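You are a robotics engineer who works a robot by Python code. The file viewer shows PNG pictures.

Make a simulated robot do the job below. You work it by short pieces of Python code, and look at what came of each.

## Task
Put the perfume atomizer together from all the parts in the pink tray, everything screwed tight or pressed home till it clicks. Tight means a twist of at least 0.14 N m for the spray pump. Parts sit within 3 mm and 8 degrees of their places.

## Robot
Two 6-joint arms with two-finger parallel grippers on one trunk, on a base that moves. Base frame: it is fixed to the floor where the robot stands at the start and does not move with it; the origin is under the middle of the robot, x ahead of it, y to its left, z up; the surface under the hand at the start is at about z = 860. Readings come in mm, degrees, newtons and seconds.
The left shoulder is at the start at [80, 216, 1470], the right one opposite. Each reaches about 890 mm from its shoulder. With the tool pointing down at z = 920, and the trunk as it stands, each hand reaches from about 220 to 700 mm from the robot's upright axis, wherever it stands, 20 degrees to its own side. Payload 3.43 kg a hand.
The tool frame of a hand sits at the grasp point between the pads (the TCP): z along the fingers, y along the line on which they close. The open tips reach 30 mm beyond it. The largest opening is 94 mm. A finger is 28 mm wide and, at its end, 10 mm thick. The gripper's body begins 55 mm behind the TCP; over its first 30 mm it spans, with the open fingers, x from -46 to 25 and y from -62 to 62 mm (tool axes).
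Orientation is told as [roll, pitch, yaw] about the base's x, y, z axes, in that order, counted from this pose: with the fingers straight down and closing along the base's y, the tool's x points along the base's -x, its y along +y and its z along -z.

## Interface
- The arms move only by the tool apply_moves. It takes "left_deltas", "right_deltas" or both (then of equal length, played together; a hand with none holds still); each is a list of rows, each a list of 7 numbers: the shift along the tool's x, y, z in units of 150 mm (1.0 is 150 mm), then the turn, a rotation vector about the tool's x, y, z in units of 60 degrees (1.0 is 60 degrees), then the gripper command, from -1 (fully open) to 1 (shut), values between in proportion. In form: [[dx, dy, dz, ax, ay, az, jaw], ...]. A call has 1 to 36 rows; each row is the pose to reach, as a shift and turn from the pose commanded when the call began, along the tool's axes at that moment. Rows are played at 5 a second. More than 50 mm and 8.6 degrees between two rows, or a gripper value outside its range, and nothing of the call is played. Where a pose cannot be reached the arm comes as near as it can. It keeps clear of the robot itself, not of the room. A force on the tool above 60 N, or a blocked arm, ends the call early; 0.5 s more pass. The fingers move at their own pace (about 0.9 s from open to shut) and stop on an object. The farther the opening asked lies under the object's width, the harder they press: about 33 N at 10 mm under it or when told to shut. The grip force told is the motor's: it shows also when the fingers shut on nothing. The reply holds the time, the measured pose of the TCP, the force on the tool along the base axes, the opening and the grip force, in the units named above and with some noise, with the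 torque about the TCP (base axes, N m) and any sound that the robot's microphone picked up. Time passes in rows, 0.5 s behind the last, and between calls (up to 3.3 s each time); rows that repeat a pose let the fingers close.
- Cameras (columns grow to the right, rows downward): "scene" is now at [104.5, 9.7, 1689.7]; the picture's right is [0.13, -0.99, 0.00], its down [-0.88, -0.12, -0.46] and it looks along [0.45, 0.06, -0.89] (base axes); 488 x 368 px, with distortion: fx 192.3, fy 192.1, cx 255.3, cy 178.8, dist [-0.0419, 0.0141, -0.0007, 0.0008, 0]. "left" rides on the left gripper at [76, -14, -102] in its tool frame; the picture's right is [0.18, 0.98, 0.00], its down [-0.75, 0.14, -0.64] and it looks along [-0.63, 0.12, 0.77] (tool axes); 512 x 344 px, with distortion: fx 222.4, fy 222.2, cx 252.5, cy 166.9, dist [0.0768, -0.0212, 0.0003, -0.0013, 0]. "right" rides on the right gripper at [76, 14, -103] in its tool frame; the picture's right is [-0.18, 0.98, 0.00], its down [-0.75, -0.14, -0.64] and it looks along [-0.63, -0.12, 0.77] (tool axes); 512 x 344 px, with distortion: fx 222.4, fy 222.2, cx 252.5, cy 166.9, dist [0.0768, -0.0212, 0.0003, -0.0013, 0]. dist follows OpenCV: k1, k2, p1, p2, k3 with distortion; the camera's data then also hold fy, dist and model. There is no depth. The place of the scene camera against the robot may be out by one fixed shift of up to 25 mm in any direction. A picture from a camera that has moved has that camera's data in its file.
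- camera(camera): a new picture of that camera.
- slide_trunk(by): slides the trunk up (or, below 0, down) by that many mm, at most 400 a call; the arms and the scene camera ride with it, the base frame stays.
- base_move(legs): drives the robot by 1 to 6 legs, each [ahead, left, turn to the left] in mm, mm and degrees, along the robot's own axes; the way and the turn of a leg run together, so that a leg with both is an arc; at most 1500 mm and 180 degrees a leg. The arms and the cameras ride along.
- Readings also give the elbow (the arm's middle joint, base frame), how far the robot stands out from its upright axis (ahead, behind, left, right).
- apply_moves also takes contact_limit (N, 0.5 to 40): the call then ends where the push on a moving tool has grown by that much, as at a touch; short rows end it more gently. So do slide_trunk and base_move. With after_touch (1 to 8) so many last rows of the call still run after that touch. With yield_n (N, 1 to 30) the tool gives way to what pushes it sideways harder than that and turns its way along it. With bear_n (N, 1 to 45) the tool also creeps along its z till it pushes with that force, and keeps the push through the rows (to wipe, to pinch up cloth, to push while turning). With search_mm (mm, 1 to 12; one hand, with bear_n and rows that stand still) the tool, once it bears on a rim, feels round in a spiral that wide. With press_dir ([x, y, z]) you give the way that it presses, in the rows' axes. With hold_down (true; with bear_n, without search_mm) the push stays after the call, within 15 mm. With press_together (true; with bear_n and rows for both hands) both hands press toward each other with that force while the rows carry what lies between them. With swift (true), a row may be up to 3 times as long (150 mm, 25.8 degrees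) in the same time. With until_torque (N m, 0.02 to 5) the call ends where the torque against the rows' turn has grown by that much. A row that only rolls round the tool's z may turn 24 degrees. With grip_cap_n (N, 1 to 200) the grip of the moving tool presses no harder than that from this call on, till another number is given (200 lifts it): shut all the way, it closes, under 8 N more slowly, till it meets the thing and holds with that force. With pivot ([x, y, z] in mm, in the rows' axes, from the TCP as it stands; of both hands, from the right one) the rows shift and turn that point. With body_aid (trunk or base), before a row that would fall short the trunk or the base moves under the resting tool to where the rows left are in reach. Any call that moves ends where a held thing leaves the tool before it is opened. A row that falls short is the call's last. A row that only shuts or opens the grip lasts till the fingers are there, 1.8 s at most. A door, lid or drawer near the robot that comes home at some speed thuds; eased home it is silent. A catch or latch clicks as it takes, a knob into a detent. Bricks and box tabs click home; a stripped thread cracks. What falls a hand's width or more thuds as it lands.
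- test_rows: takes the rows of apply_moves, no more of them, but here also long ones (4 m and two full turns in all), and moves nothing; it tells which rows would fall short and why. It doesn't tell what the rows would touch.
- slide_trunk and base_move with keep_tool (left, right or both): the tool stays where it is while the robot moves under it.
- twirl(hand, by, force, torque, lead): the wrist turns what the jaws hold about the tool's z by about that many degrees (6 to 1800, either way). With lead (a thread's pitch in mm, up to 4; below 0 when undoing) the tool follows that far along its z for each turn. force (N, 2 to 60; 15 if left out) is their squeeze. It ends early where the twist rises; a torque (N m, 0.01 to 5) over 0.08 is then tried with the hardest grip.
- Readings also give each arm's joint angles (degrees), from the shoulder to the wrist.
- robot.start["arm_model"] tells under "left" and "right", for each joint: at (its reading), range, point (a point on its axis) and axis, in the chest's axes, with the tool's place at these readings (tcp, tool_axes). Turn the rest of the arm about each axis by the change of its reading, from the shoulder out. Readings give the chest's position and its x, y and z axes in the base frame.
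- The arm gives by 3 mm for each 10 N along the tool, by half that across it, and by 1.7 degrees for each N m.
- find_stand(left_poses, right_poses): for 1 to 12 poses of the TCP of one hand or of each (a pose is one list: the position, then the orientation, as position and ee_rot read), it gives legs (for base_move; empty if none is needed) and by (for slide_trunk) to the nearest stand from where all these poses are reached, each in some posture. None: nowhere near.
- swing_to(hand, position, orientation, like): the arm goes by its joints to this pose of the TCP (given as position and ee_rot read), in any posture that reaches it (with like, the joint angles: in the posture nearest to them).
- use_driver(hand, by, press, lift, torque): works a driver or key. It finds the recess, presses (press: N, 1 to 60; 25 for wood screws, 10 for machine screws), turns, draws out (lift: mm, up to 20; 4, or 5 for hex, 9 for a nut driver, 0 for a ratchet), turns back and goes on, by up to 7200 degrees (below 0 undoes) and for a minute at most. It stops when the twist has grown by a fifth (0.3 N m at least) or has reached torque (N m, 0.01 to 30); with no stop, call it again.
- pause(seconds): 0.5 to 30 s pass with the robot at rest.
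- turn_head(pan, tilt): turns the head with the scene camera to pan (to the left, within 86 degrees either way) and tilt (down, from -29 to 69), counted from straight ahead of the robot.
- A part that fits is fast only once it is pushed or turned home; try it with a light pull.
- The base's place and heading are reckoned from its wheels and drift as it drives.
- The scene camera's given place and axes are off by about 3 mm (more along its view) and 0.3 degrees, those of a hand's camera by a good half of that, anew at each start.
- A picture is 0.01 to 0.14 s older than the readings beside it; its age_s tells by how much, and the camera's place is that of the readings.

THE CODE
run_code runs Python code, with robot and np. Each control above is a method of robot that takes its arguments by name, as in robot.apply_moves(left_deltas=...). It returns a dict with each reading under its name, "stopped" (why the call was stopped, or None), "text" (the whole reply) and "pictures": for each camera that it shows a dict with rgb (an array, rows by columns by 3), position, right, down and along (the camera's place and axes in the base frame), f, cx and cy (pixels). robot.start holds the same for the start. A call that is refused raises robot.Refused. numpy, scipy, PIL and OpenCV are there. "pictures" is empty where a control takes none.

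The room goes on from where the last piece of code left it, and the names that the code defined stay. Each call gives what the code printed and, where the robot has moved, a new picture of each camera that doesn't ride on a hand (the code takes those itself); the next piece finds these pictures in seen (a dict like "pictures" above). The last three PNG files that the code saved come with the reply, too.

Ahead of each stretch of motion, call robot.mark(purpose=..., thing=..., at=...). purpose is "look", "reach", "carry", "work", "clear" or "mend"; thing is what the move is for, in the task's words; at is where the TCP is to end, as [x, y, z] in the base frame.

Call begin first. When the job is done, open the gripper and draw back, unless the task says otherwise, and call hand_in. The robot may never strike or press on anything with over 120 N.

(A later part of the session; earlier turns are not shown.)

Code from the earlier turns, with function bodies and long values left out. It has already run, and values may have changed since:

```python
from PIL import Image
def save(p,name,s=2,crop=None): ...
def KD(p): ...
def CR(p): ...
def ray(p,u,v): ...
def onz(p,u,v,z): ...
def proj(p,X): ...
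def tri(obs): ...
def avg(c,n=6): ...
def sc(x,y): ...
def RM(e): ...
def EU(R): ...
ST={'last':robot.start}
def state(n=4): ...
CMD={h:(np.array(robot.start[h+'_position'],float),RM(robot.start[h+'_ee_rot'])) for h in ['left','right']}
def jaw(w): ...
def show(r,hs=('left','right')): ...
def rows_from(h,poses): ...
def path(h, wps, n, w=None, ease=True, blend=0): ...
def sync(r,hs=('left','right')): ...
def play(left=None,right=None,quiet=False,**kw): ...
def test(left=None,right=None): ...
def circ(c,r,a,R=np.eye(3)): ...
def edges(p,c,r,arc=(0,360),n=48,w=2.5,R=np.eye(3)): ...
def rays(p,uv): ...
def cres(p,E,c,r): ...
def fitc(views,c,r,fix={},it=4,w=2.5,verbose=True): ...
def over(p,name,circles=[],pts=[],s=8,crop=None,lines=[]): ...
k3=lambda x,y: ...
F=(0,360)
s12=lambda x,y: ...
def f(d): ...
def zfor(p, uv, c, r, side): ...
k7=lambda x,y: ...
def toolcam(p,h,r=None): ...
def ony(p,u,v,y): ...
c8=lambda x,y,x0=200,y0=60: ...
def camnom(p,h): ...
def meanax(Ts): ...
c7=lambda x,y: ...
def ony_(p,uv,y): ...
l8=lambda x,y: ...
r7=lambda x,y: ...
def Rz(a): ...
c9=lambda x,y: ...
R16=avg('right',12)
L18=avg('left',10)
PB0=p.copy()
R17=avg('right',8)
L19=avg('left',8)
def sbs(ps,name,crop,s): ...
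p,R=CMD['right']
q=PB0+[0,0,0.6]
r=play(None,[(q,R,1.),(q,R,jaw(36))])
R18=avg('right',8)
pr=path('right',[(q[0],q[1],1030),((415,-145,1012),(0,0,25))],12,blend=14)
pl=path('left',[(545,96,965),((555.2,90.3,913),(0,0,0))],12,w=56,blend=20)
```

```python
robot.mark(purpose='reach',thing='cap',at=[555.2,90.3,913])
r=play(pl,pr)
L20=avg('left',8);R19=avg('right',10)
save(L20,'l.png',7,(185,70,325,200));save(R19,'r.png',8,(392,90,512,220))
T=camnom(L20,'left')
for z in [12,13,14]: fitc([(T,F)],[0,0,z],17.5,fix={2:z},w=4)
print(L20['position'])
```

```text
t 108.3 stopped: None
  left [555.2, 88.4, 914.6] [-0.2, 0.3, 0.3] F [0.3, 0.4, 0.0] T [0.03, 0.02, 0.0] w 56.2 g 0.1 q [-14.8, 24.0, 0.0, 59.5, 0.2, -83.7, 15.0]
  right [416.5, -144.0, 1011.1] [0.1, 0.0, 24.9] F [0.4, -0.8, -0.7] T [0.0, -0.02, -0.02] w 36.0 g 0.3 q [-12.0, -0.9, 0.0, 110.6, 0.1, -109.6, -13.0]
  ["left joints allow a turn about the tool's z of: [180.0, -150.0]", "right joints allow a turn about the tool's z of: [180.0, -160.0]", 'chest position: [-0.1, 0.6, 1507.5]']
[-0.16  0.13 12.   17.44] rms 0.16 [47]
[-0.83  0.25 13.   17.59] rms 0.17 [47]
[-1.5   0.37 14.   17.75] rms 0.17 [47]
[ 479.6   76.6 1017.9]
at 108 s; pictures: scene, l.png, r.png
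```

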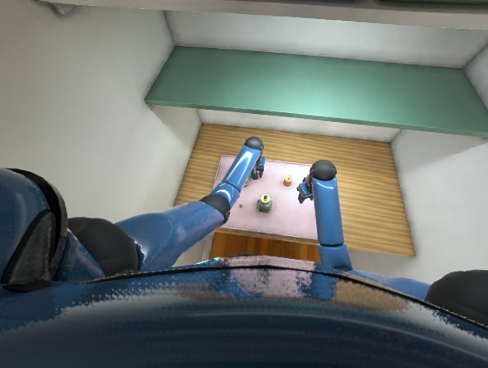

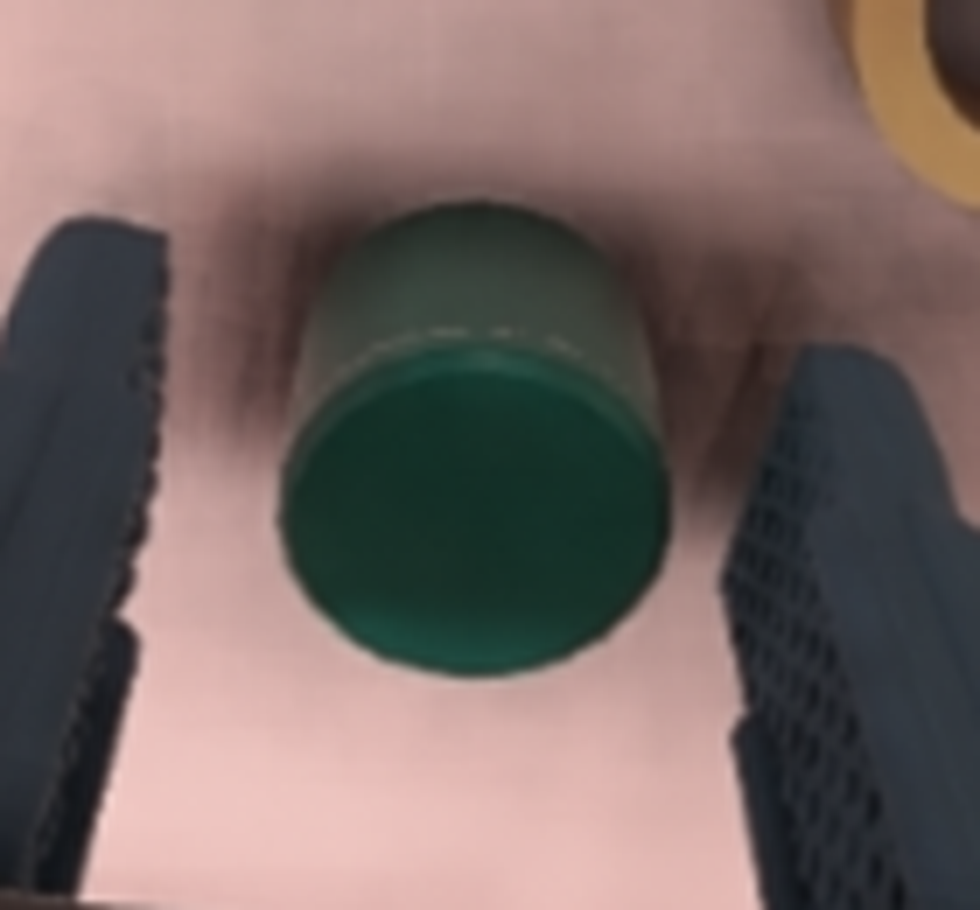

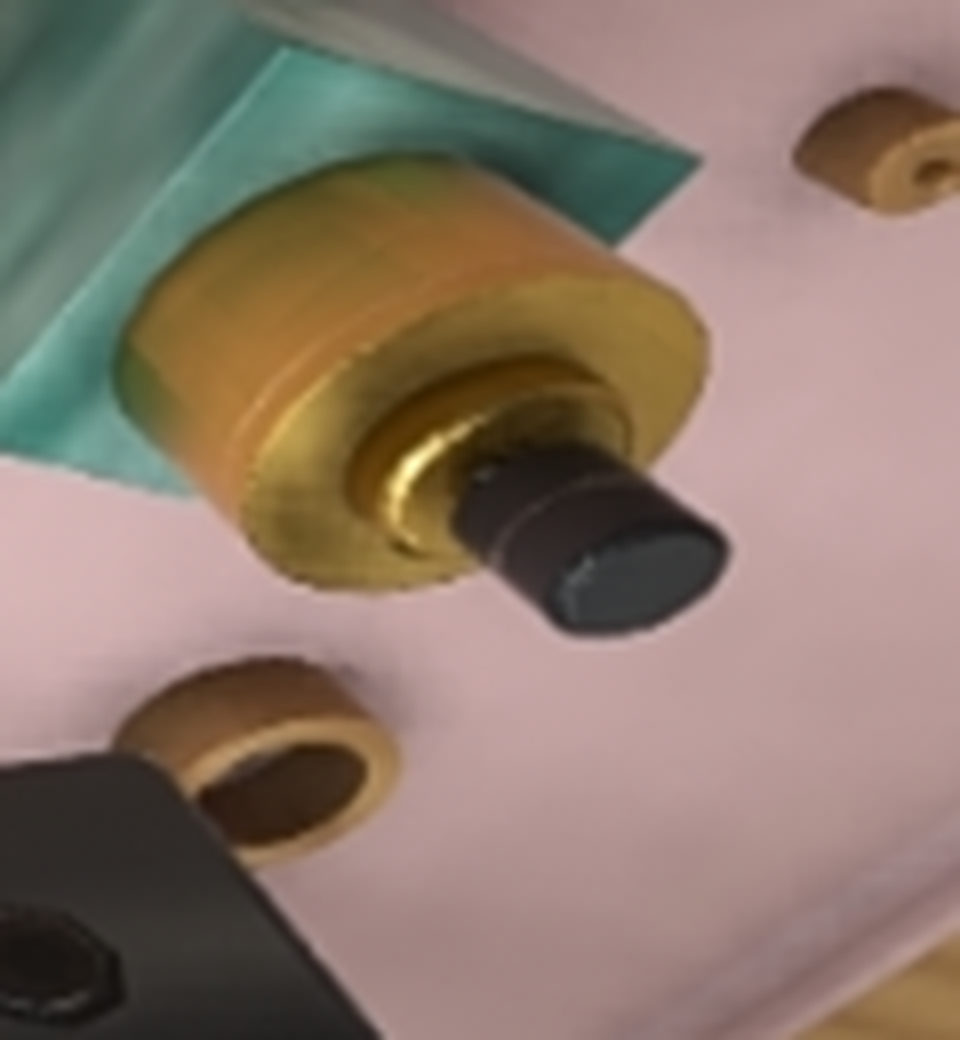

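```python
p,R=CMD['left']; q=p+[1.0,0.9,0]
r=play([(q,R,jaw(44)),(q,R,1.),(q,R,1.)],grip_cap_n=200)
L21=avg('left',8)
if 31<r['left_width']<39:
    pl=path('left',[(q[0]-6,q[1],965),(470,50,1031),(406.6,21.2,1030)],14,blend=22)
    print(np.array([a for a,b,c in pl]).round().astype(int).tolist());test(pl)
    robot.mark(purpose='carry',thing='cap',at=[406.6,21.2,1030])
    r=play(pl)
L22=avg('left',10);R20=avg('right',10)
save(L22,'l.png',7,(185,30,325,200));save(R20,'r.png',8,(392,90,512,220));print(L21['position'],L22['position'])
```

```text
t 109.4 stopped: None
  left [556.8, 89.9, 912.9] [-0.1, 0.3, 0.3] F [0.2, 0.3, 0.9] T [0.06, -0.02, 0.03] w 34.5 g 33.0 q [-14.7, 24.2, 0.0, 59.2, 0.2, -83.6, 14.8]
  ["left joints allow a turn about the tool's z of: [180.0, -150.0]", 'chest position: [-0.2, 0.4, 1507.5]']
[[555, 91, 923], [554, 91, 936], [551, 91, 951], [545, 88, 966], [533, 83, 979], [519, 75, 991], [504, 67, 1003], [489, 60, 1015], [474, 52, 1025], [458, 45, 1030], [442, 37, 1031], [428, 31, 1030], [416, 25, 1030], [407, 21, 1030]]
every row is in reach
t 112.6 stopped: None
  left [406.9, 21.1, 1030.4] [-0.1, 0.2, 0.3] F [0.1, 0.4, -0.5] T [-0.03, -0.01, 0.02] w 34.5 g 32.8 q [-30.7, 5.7, 0.0, 106.4, 0.3, -112.2, 31.1]
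  ["left joints allow a turn about the tool's z of: [200.0, -140.0]", 'chest position: [-0.8, -0.4, 1506.1]']
[ 480.4   75.8 1015.4] [ 329.7    5.9 1133. ]
at 113 s; pictures: scene, l.png, r.png
```

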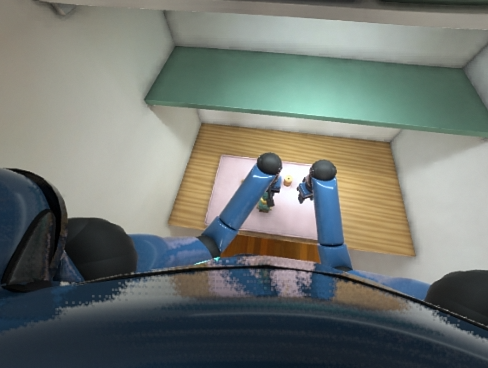

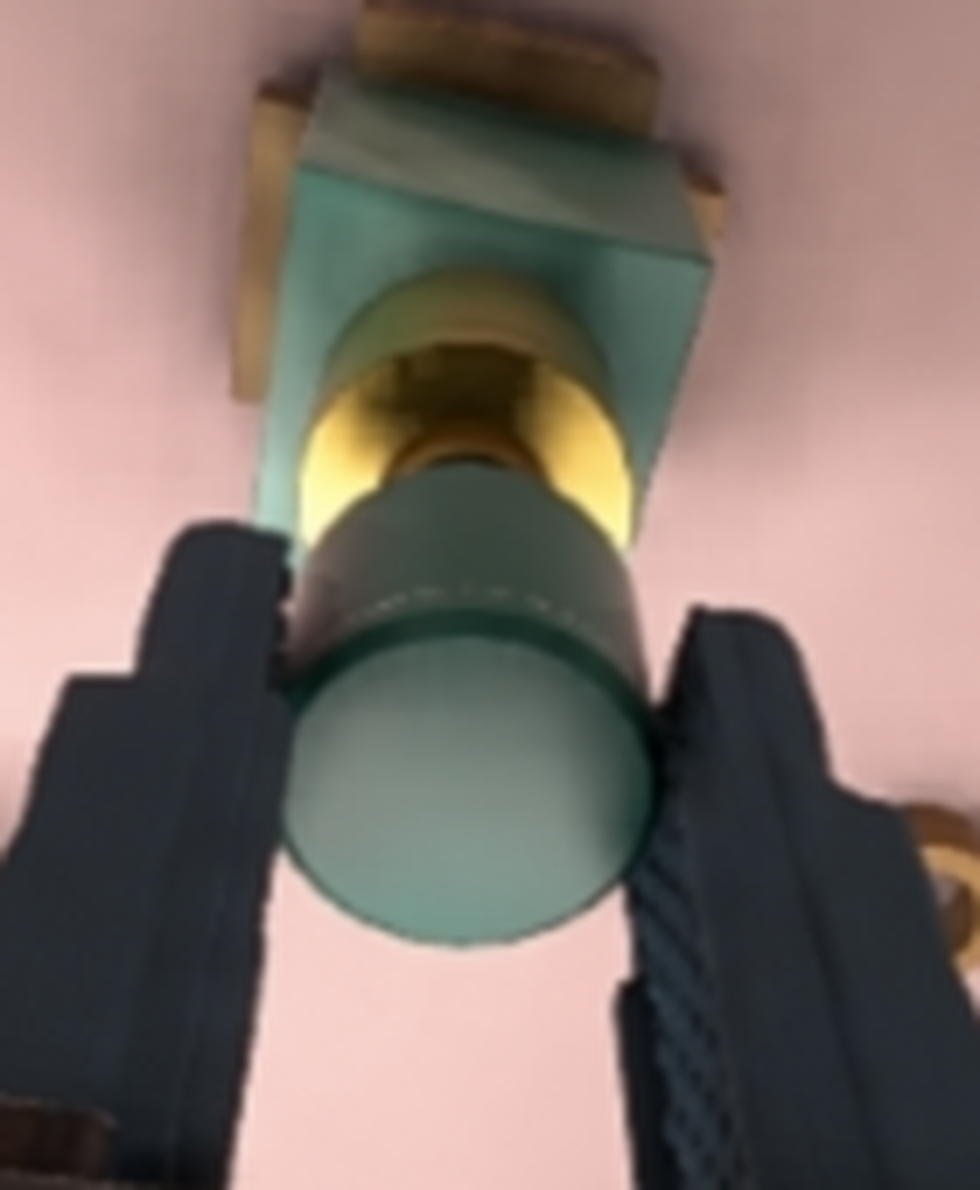

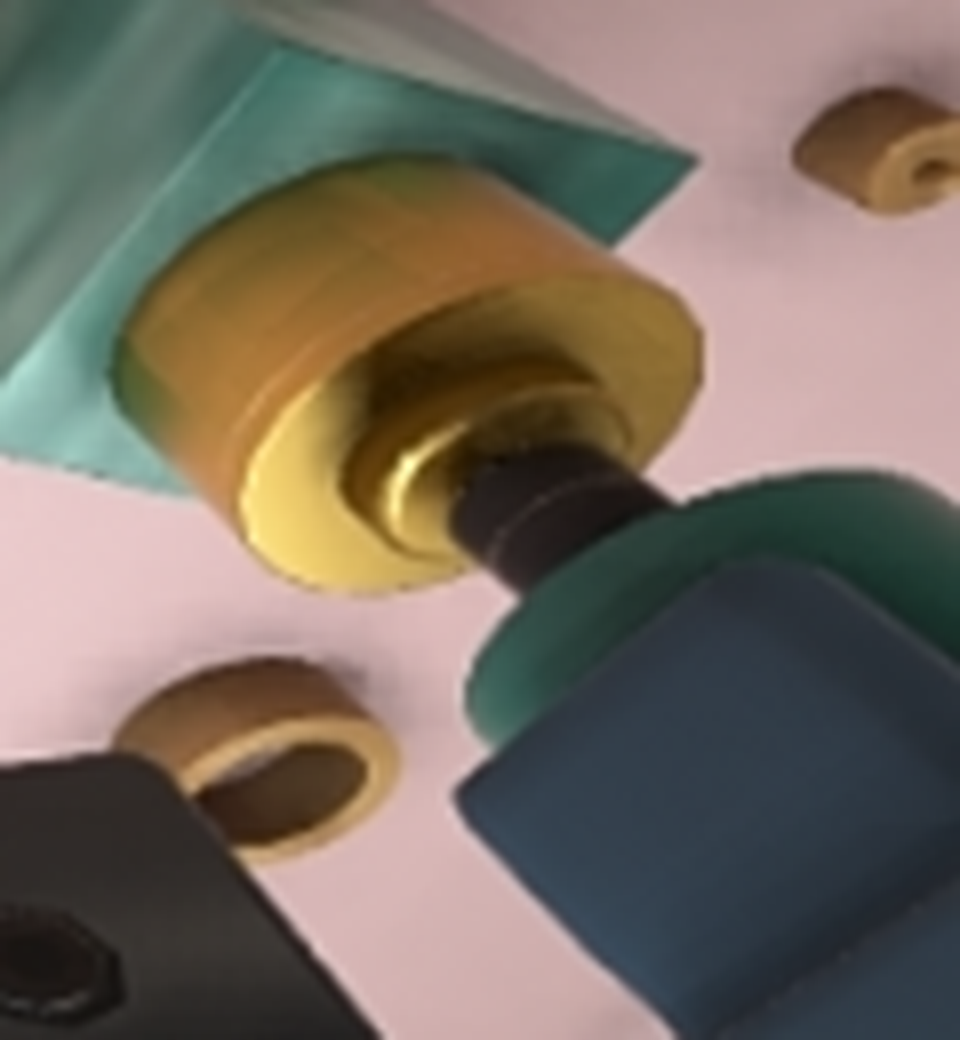

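```python
a=fitc([(L22,(100,260))],[406.5,20,957],19.6,fix={2:957,3:19.6},w=3)
b=fitc([(L22,(115,245))],[406.5,20,989],17.5,fix={2:989,3:17.5},w=3)
r8=lambda x,y:(392+(x+.5)/8-.5,90+(y+.5)/8-.5)
c0=ony(R20,*r8(474,432),21.5);print(c0)
c=fitc([(R20,F)],c0,19.6,fix={1:21.5},w=3)
d=fitc([(R20,(165,335))],[c[0],c[1],c[2]+32],17.5,fix={1:21.5+b[1]-a[1],3:17.5},w=3)
b2=fitc([(L22,(115,245))],b[:3],17.5,fix={2:957+d[2]-c[2],3:17.5},w=3)
over(L22,'l.png',[a,b2]);over(R20,'r.png',[c,d])
```

```text
[405.96  18.79 957.    19.6 ] rms 0.19 [46]
[404.44  18.75 989.    17.5 ] rms 0.23 [42]
[405.20198619  21.5        953.80987691]
[406.41  21.5  954.05  19.77] rms 0.4 [39]
[406.02  21.47 984.16  17.5 ] rms 0.16 [47]
[405.15  18.93 987.11  17.5 ] rms 0.23 [41]
at 113 s; pictures: l.png, r.png
```

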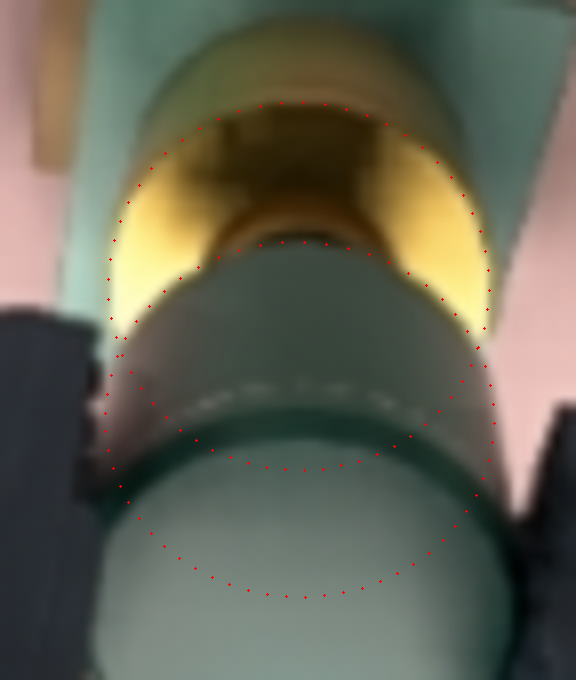

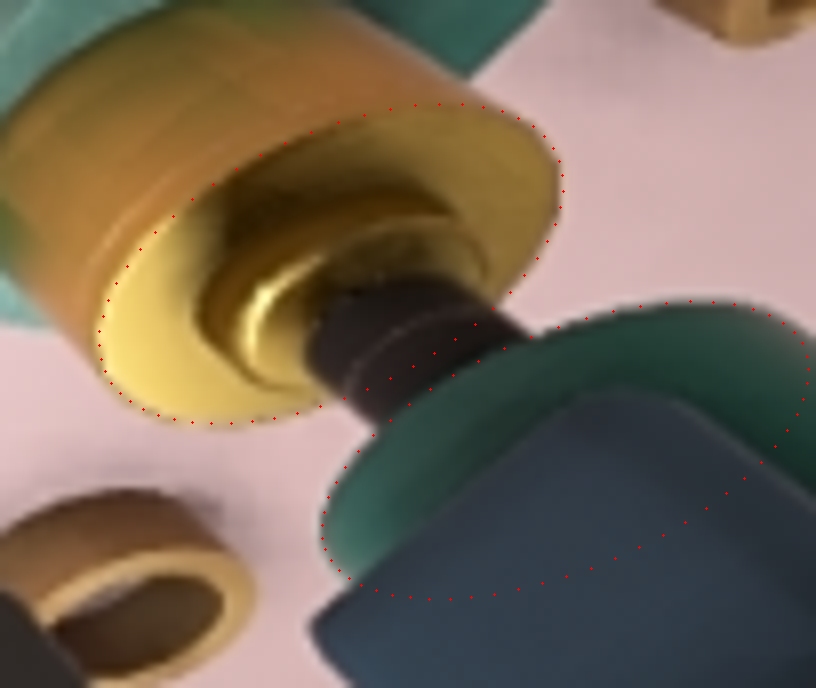

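```python
p,R=CMD['left']; q=p+[0.6,0,0]; QC=q.copy()
robot.mark(purpose='carry',thing='cap onto the pump',at=[q[0],q[1],1000])
rows=[(q+[0,0,-d],R,1.) for d in [4,9,14,18,21,23,25,27,29,31]]
r=play(rows,contact_limit=4)
L23=avg('left',10);R21=avg('right',10)
save(L23,'l.png',7,(185,30,325,200));save(R21,'r.png',8,(392,90,512,220))
dz=r['left_position'][2]-1030.3
d1=fitc([(R21,(165,320))],[d[0]+.6,d[1],d[2]+dz],17.5,fix={1:21.5,3:17.5},w=3);print('gap',d1[2]-c[2])
```

```text
t 115.0 stopped: stopped in row 10 (left hand): the force on the tool changed by as much as was asked; the commanded pose now lies on the row's line, as far along as the tool got
  left [407.3, 20.4, 1005.7] [-0.1, 0.3, 0.3] F [0.6, -0.3, 0.5] T [0.03, -0.01, -0.01] w 34.5 g 32.8 q [-30.6, 4.9, 0.0, 102.7, 0.3, -107.8, 30.9]
  ["left joints allow a turn about the tool's z of: [200.0, -140.0]", 'chest position: [-0.4, -0.4, 1506.1]', "stopped in row 10 (left hand): the force on the tool changed by as much as was asked; the commanded pose now lies on the row's line, as far along as the tool got"]
[407.01  21.5  959.09  17.5 ] rms 0.24 [47]
gap 5.041806387094198
at 115 s; pictures: scene, l.png, r.png
```

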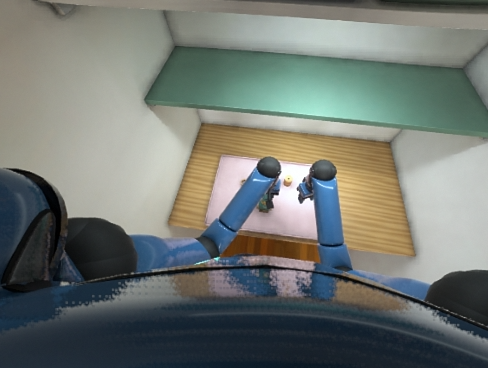

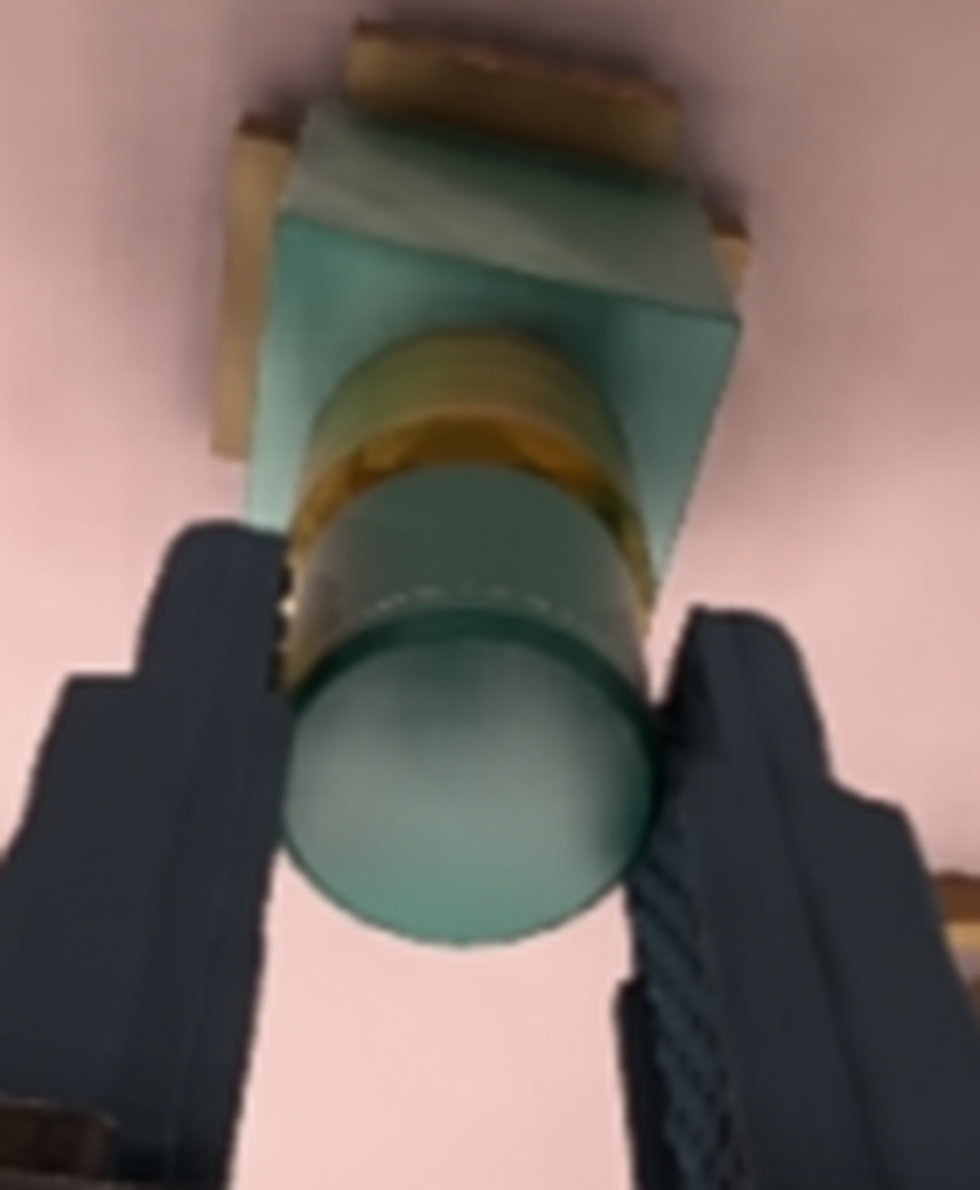

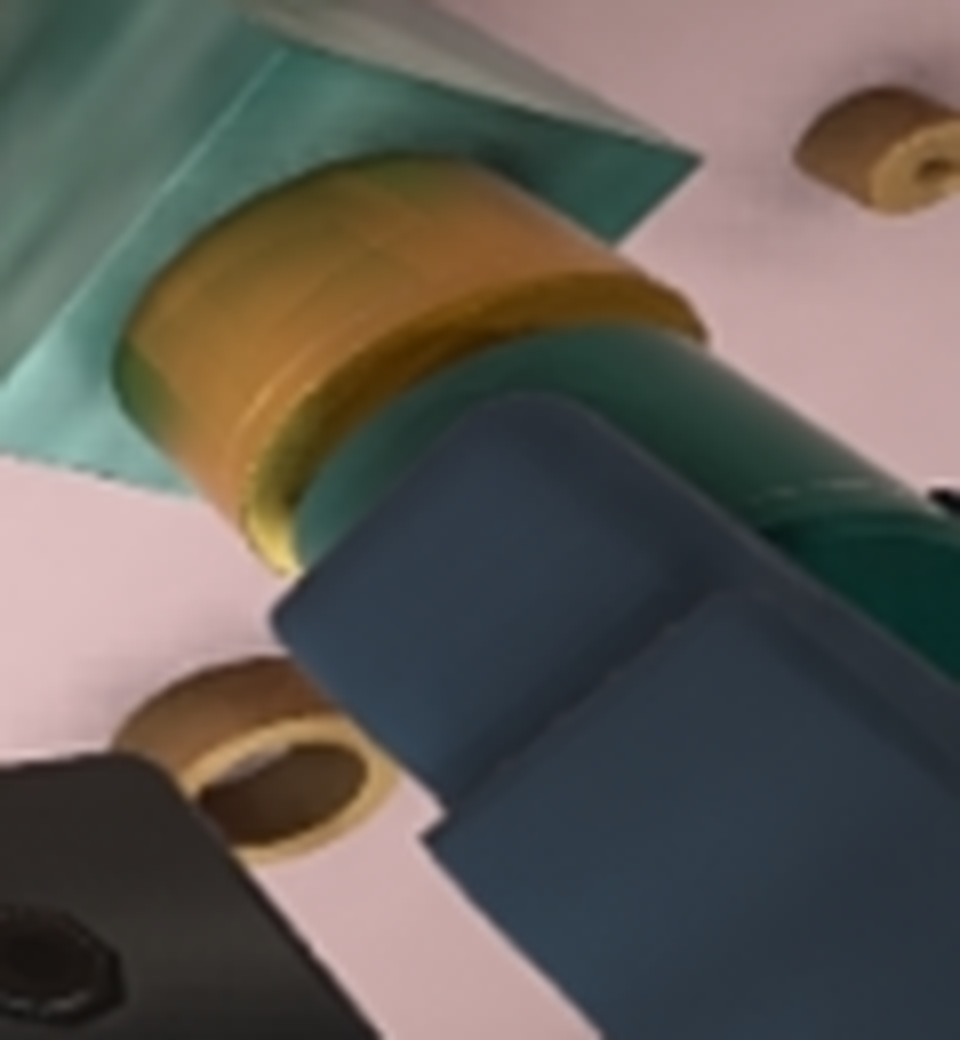

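```python
robot.mark(purpose='work',thing='cap',at=[407.3,20.6,1000.5])
r=robot.apply_moves(left_deltas=[[0,0,0,0,0,0,1.]]*4,bear_n=20,search_mm=2);ST['last']=r;show(r,['left']);sync(r,['left'])
L24=avg('left',10);R22=avg('right',10)
save(L24,'l.png',7,(185,30,325,200));save(R22,'r.png',8,(392,90,512,220))
dz=r['left_position'][2]-1030.3
d2=fitc([(R22,(165,320))],[d[0]+.6,d[1],d[2]+dz],17.5,fix={1:21.5,3:17.5},w=2);print('gap',d2[2]-c[2])
```

```text
t 132.3 stopped: None
  left [407.2, 20.2, 1001.3] [0.0, -0.4, -0.8] F [2.2, 1.7, 7.1] T [0.08, -0.09, -0.01] w 34.5 g 33.3 q [-31.1, 4.5, 0.0, 102.4, -0.2, -106.6, 30.2]
  ["left joints allow a turn about the tool's z of: [200.0, -140.0]", 'the left tool went since the first touch: [-0.7, -0.7, 0.0]', 'chest position: [-0.1, 0.3, 1508.8]']
[406.17  21.5  952.83  17.5 ] rms 0.35 [39]
gap -1.220563880234863
at 132 s; pictures: scene, l.png, r.png
```

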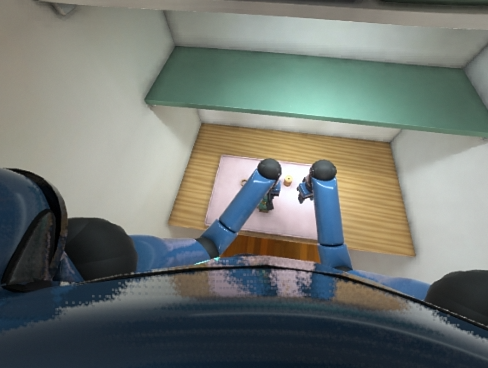

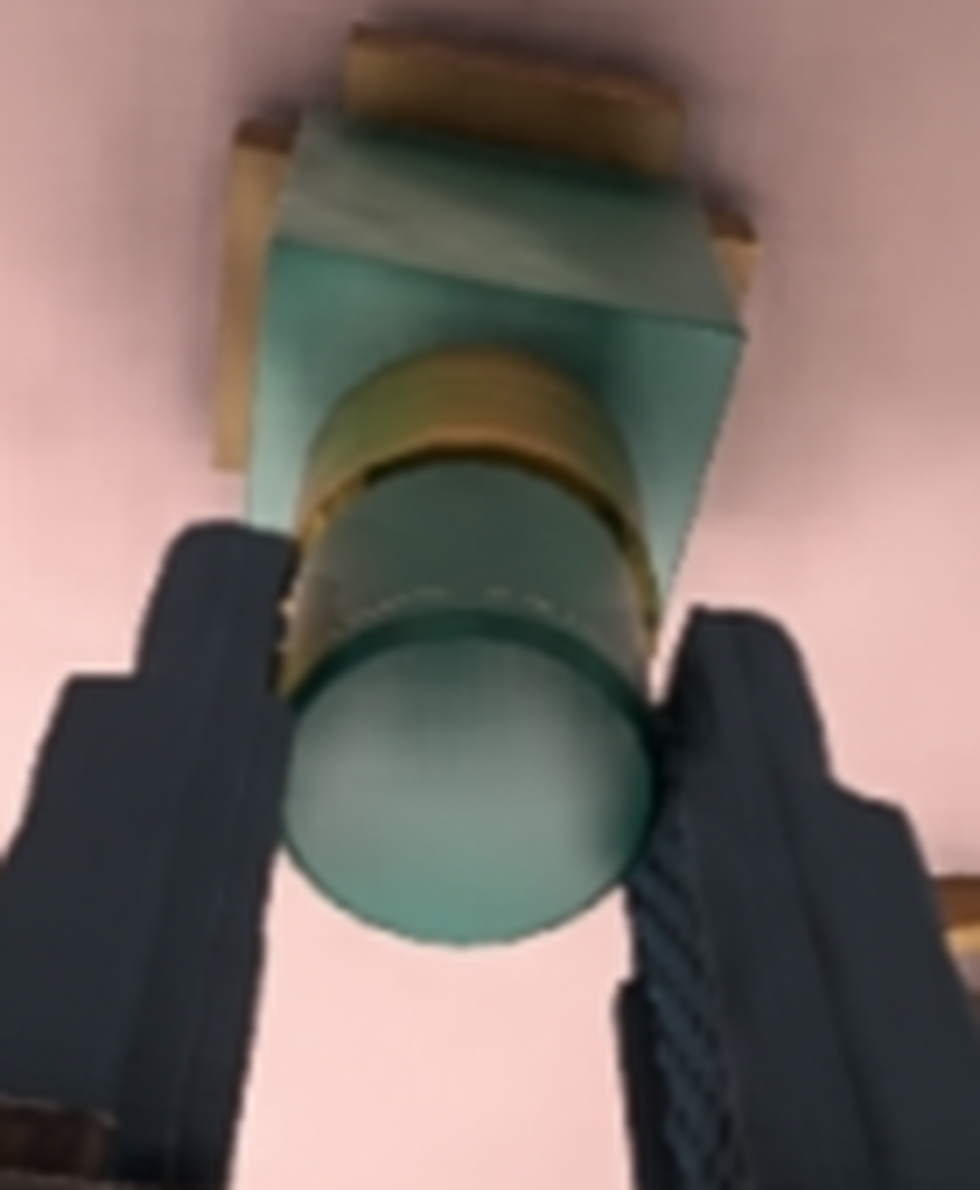

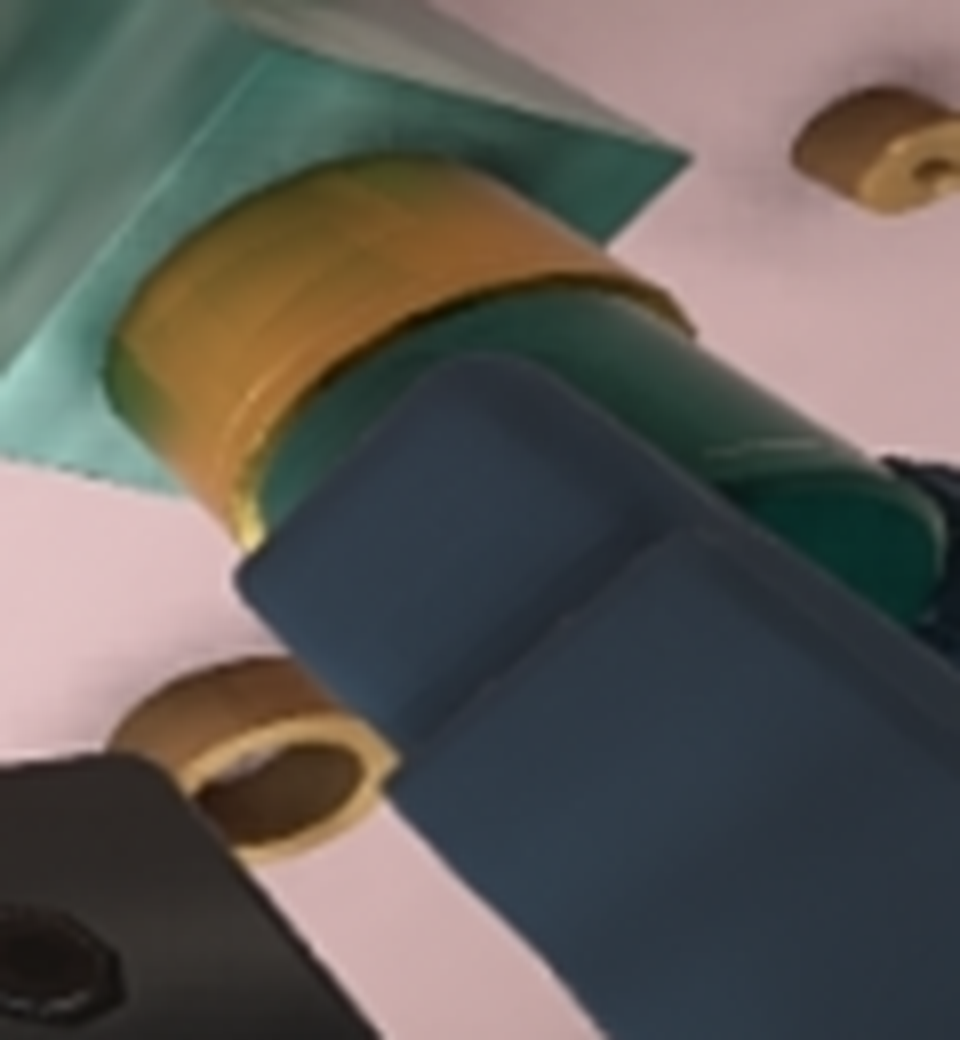

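```python
print(r['text'])
robot.mark(purpose='work',thing='cap',at=[407.2,20.2,1000.5])
r=robot.apply_moves(left_deltas=[[0,0,0,0,0,0,1.]]*6,bear_n=25);ST['last']=r;show(r,['left']);sync(r,['left'])
L25=avg('left',10);R23=avg('right',10)
sbs([L24,L25],'l.png',(200,40,310,170),7);sbs([R22,R23],'r.png',(400,100,512,190),7)
```

```text
time: 132.3
left_position: [407.2, 20.2, 1001.3]
left_ee_rot: [0.0, -0.4, -0.8]
left_contact_force: [2.2, 1.7, 7.1]
left_mean force: [-0.89, 0.25, 7.66]
left_wrist_torque: [0.08, -0.09, -0.01]
left_width: 34.5
left_grip_force: 33.3
left_joint angles: [-31.1, 4.5, 0.0, 102.4, -0.2, -106.6, 30.2]
left_elbow: [135.0, 182.3, 1149.6]
right_position: [414.8, -144.5, 1011.4]
right_ee_rot: [0.1, 0.0, 24.9]
right_contact_force: [-0.2, -0.3, -0.4]
right_mean force: [0.08, 0.02, 0.06]
right_wrist_torque: [-0.03, 0.01, -0.04]
right_width: 36.0
right_grip_force: 0.1
right_joint angles: [-12.0, -0.9, 0.0, 110.6, 0.0, -109.6, -12.9]
right_elbow: [110.8, -207.5, 1146.3]
left joints allow a turn about the tool's z of: [200.0, -140.0]
the left tool went since the first touch: [-0.7, -0.7, 0.0]
trunk travel left (down, up): [-839.0, 1.0]
robot x, y, heading: [-1.1, -1.5, 0.1]
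stands out: [464.0, 332.0, 312.0, 305.0]
chest position: [-0.1, 0.3, 1508.8]
chest axes: [[1.0, 0.0, 0.0], [0.0, 1.0, -0.0004], [0.0, 0.0004, 1.0]]
head pan, tilt: [7.4, 62.8]
t 133.7 stopped: None
  left [407.2, 19.9, 1000.3] [0.1, -0.4, 0.3] F [2.1, 7.0, 23.0] T [0.23, -0.01, -0.03] w 34.5 g 32.6 q [-31.1, 4.8, 0.0, 101.8, -0.3, -106.4, 31.2]
  ["left joints allow a turn about the tool's z of: [200.0, -140.0]", 'chest position: [-2.8, 1.2, 1507.4]', 'heard: snap']
at 134 s; pictures: scene, l.png, r.png
```

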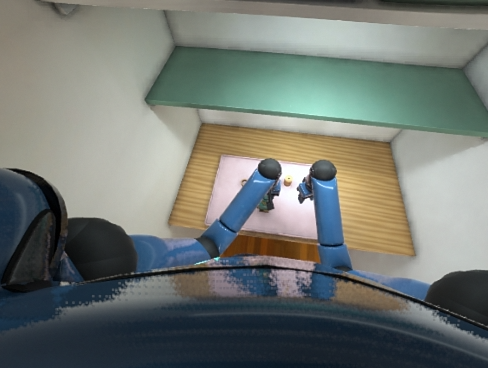

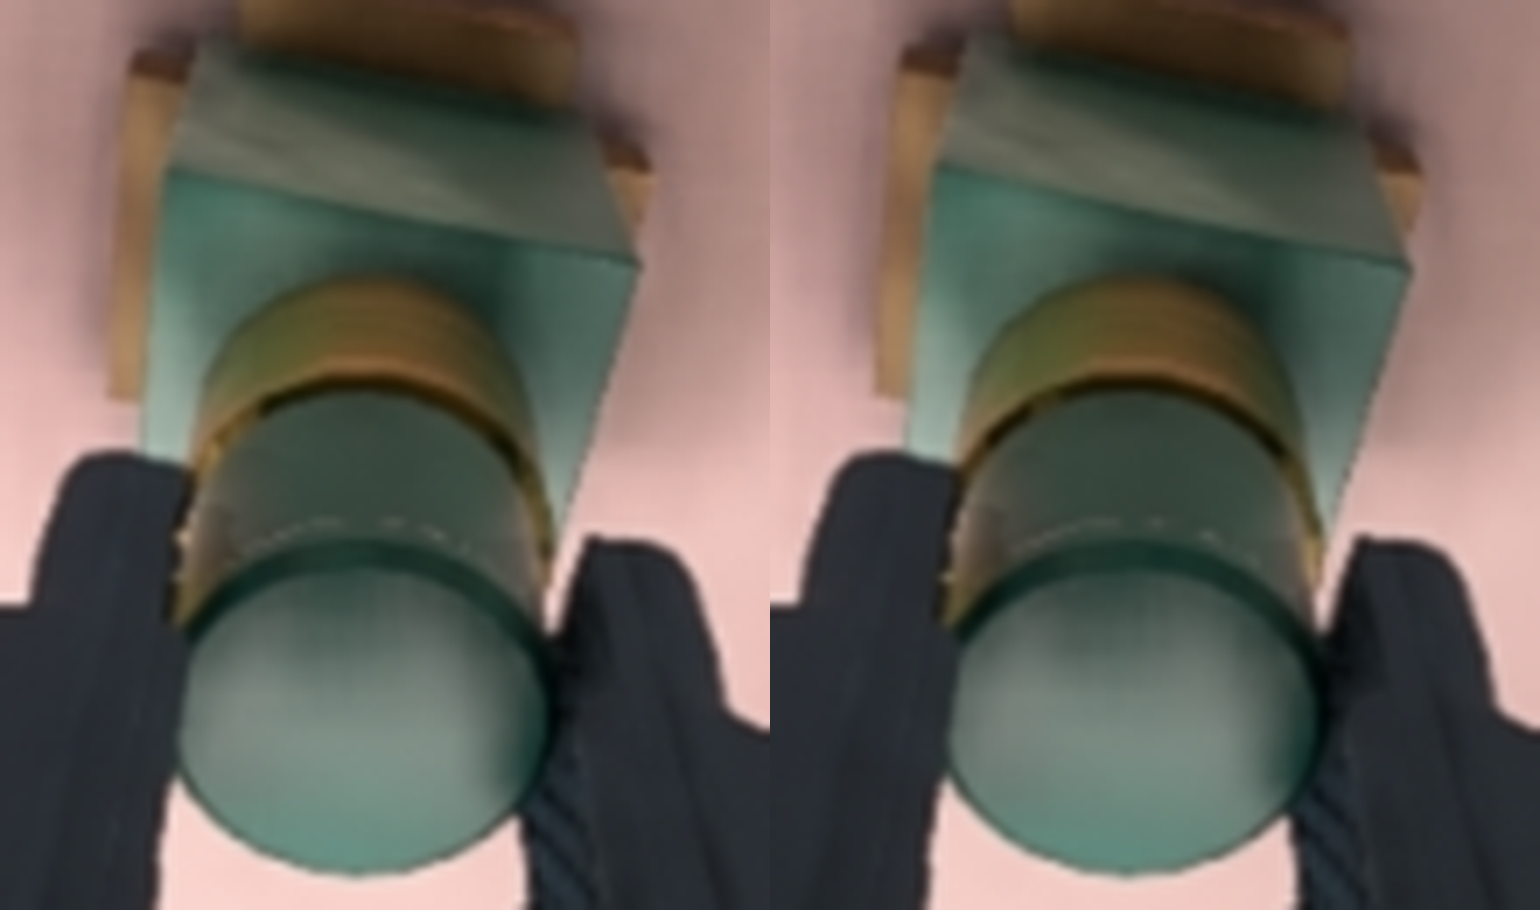

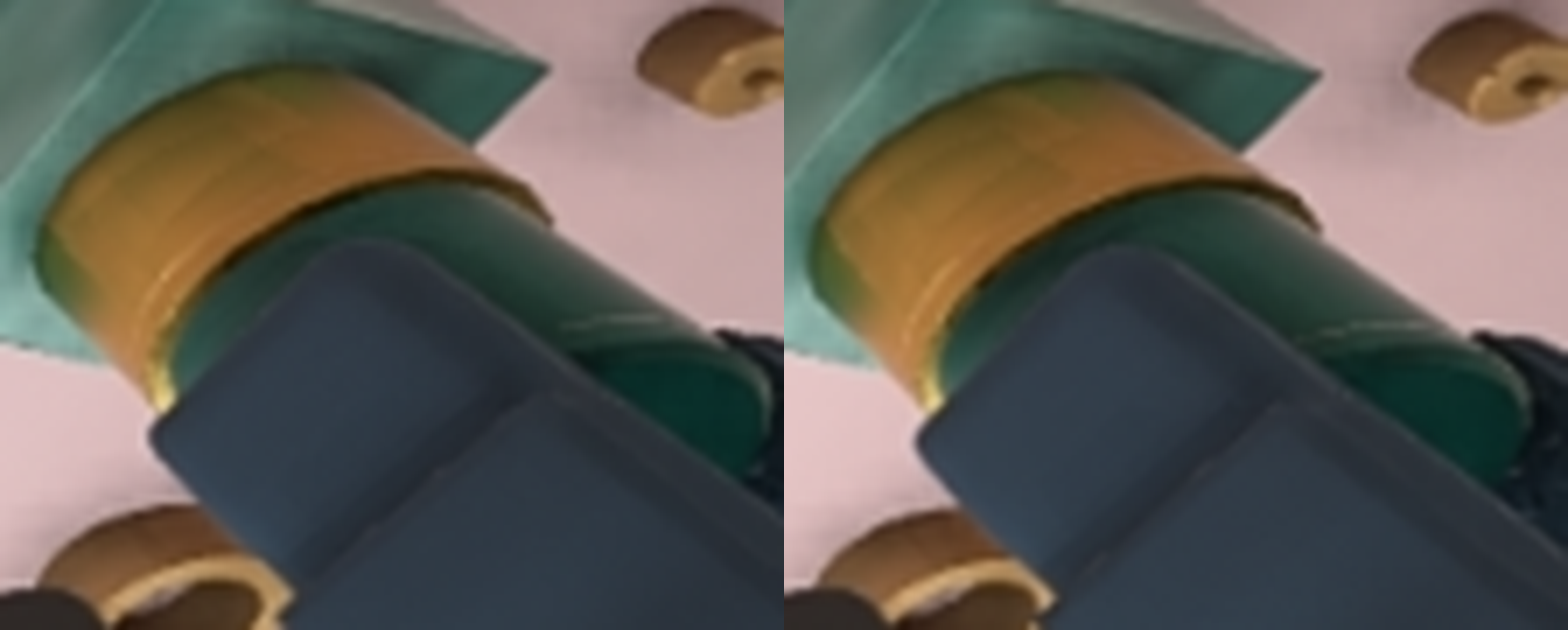

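```python
r=robot.pause(seconds=0.5);ST['last']=r;show(r,['left']);sync(r,['left']);print(r.get('left_mean force'))
fz=r['left_contact_force'][2]
p,R=CMD['left']
if fz<3:
    robot.mark(purpose='work',thing='cap (light pull)',at=[p[0],p[1],p[2]+3])
    r=play([(p+[0,0,d],R,1.) for d in [1.5,3,3,3]],contact_limit=5);print(r.get('left_mean force'))
    L26=avg('left',8);R24=avg('right',8)
    sbs([L25,L26],'l.png',(200,40,310,170),7);sbs([R23,R24],'r.png',(400,100,512,190),7)
```

```text
t 134.2 stopped: None
  left [407.2, 19.9, 1000.3] [0.1, -0.4, 0.3] F [3.0, 6.5, 24.8] T [0.23, 0.01, -0.05] w 34.5 g 33.1 q [-31.1, 4.8, 0.0, 101.8, -0.3, -106.4, 31.2]
  ['chest position: [-2.8, 1.2, 1507.4]']
[2.28, 5.97, 24.44]
at 134 s; pictures: scene
```

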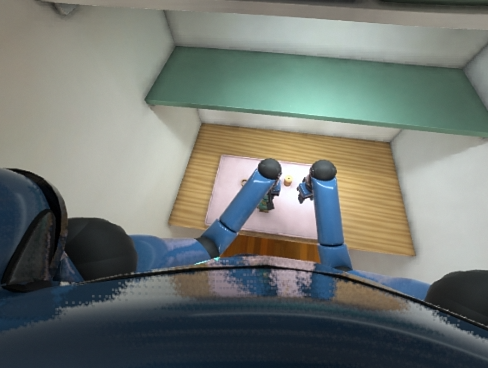

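```python
robot.mark(purpose='work',thing='cap (light pull)',at=[407.2,20.3,1002])
def rel(dz,dy=0,j=1.): return [0,dy/150,-dz/150,0,0,0,j]
r=robot.apply_moves(left_deltas=[rel(3.5,.3),rel(7,.6)]);show(r,['left'])
fz=r['left_contact_force'][2]
up=float(np.clip((fz+5)*0.36,0,5));print('up',up)
if up>0.5:
    r=robot.apply_moves(left_deltas=[rel(up*.6),rel(up),rel(up),rel(up)]);show(r,['left']);print(r.get('left_mean force'))
ST['last']=r
L26=avg('left',8);R24=avg('right',8)
sbs([L25,L26],'l.png',(200,40,310,170),7);sbs([R23,R24],'r.png',(400,100,512,190),7)
```

```text
t 134.9 stopped: None
  left [407.3, 20.0, 1000.4] [0.0, -0.2, 0.0] F [3.2, 2.4, 6.8] T [0.1, -0.1, -0.03] w 34.5 g 32.7 q [-31.1, 4.5, 0.0, 102.3, -0.2, -106.6, 31.1]
  ["left joints allow a turn about the tool's z of: [200.0, -140.0]", 'chest position: [1.0, 0.4, 1506.2]']
up 4.248
t 135.8 stopped: None
  left [407.2, 20.1, 1000.4] [-0.1, -0.2, 0.0] F [2.2, 0.6, -0.2] T [0.02, -0.16, -0.01] w 34.5 g 32.7 q [-31.0, 4.5, 0.0, 102.3, -0.1, -106.6, 31.1]
  ["left joints allow a turn about the tool's z of: [200.0, -140.0]", 'chest position: [0.7, 0.2, 1506.4]']
[1.9, 0.48, 0.19]
at 136 s; pictures: scene, l.png, r.png
```

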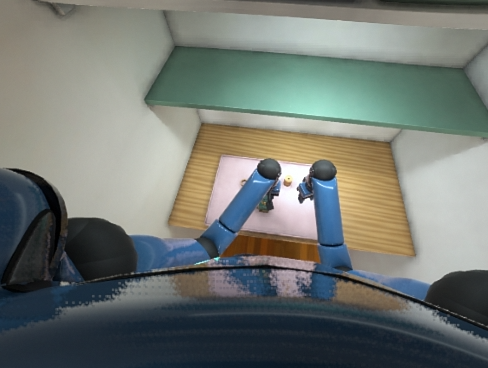

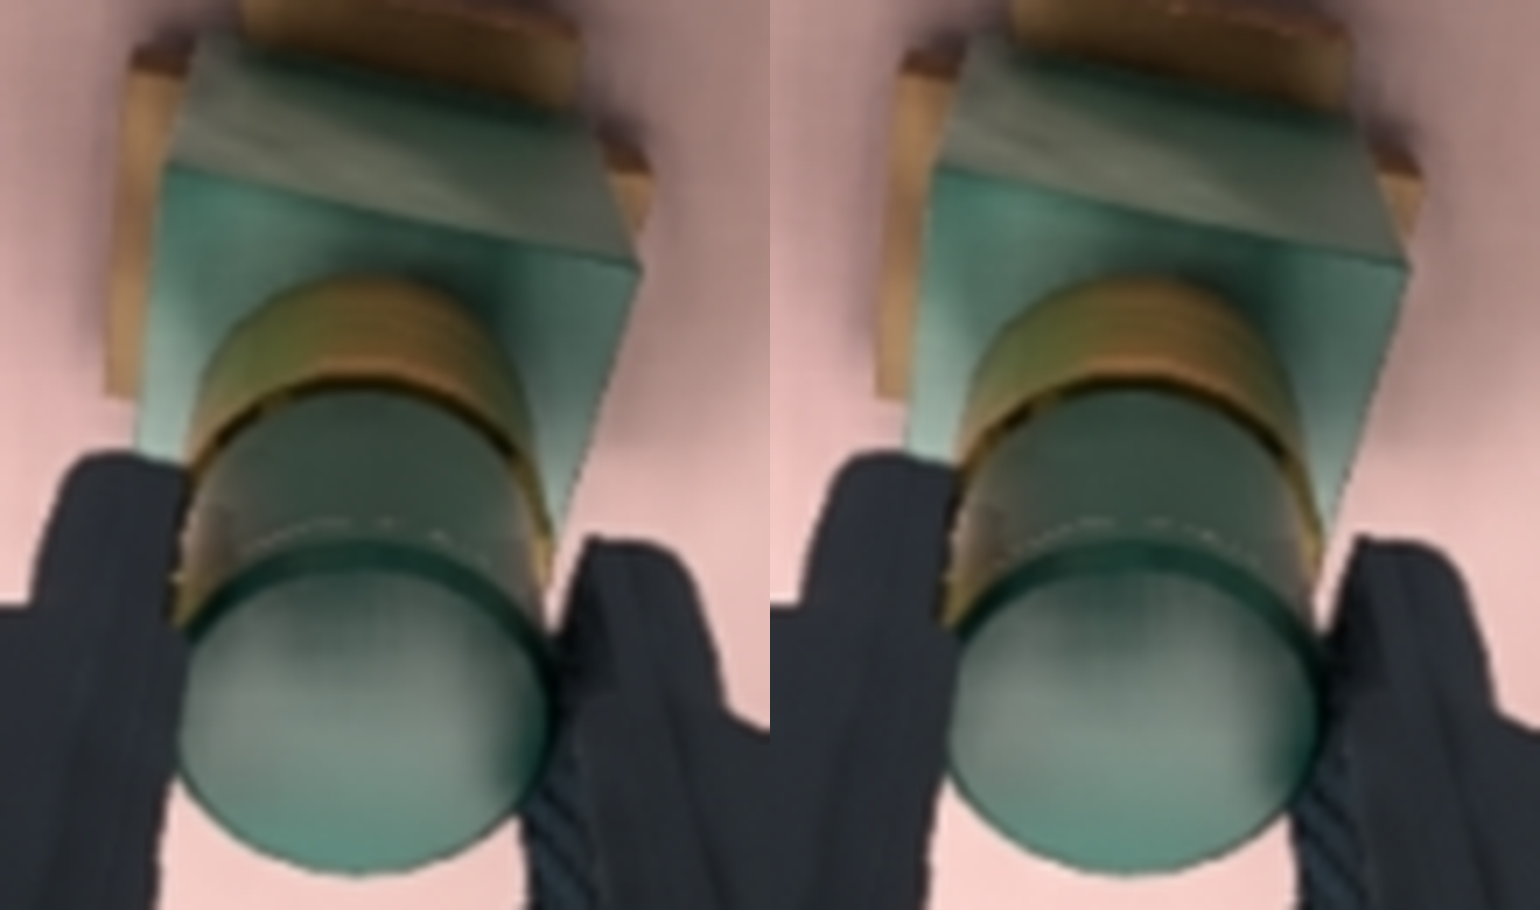

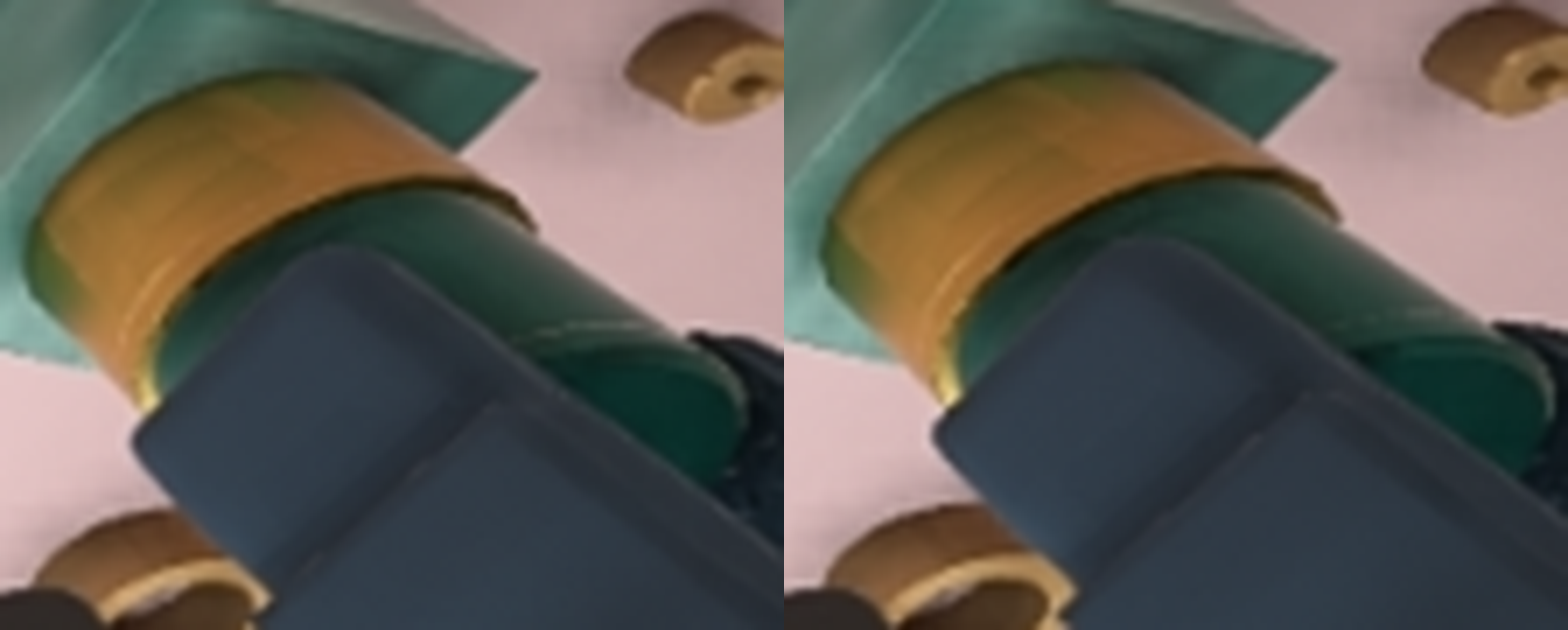

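```python
r=robot.apply_moves(left_deltas=[rel(1.5),rel(3),rel(3),rel(3)],contact_limit=5);show(r,['left']);print(r.get('left_mean force'));ST['last']=r
L27=avg('left',8);R25=avg('right',8)
sbs([L26,L27],'l.png',(200,40,310,170),7);sbs([R24,R25],'r.png',(400,100,512,190),7)
```

```text
t 136.9 stopped: stopped in row 3 (left hand): the force on the tool changed by as much as was asked; the commanded pose now lies on the row's line, as far along as the tool got
  left [406.6, 20.0, 999.1] [0.1, 0.0, 0.1] F [-1.2, 0.7, -1.4] T [-0.04, -0.05, -0.01] w 34.5 g 32.7 q [-30.9, 4.5, 0.0, 102.2, 0.1, -106.7, 31.1]
  ["left joints allow a turn about the tool's z of: [200.0, -140.0]", 'chest position: [-1.2, -0.2, 1507.1]', "stopped in row 3 (left hand): the force on the tool changed by as much as was asked; the commanded pose now lies on the row's line, as far along as the tool got"]
None
at 137 s; pictures: scene, l.png, r.png
```

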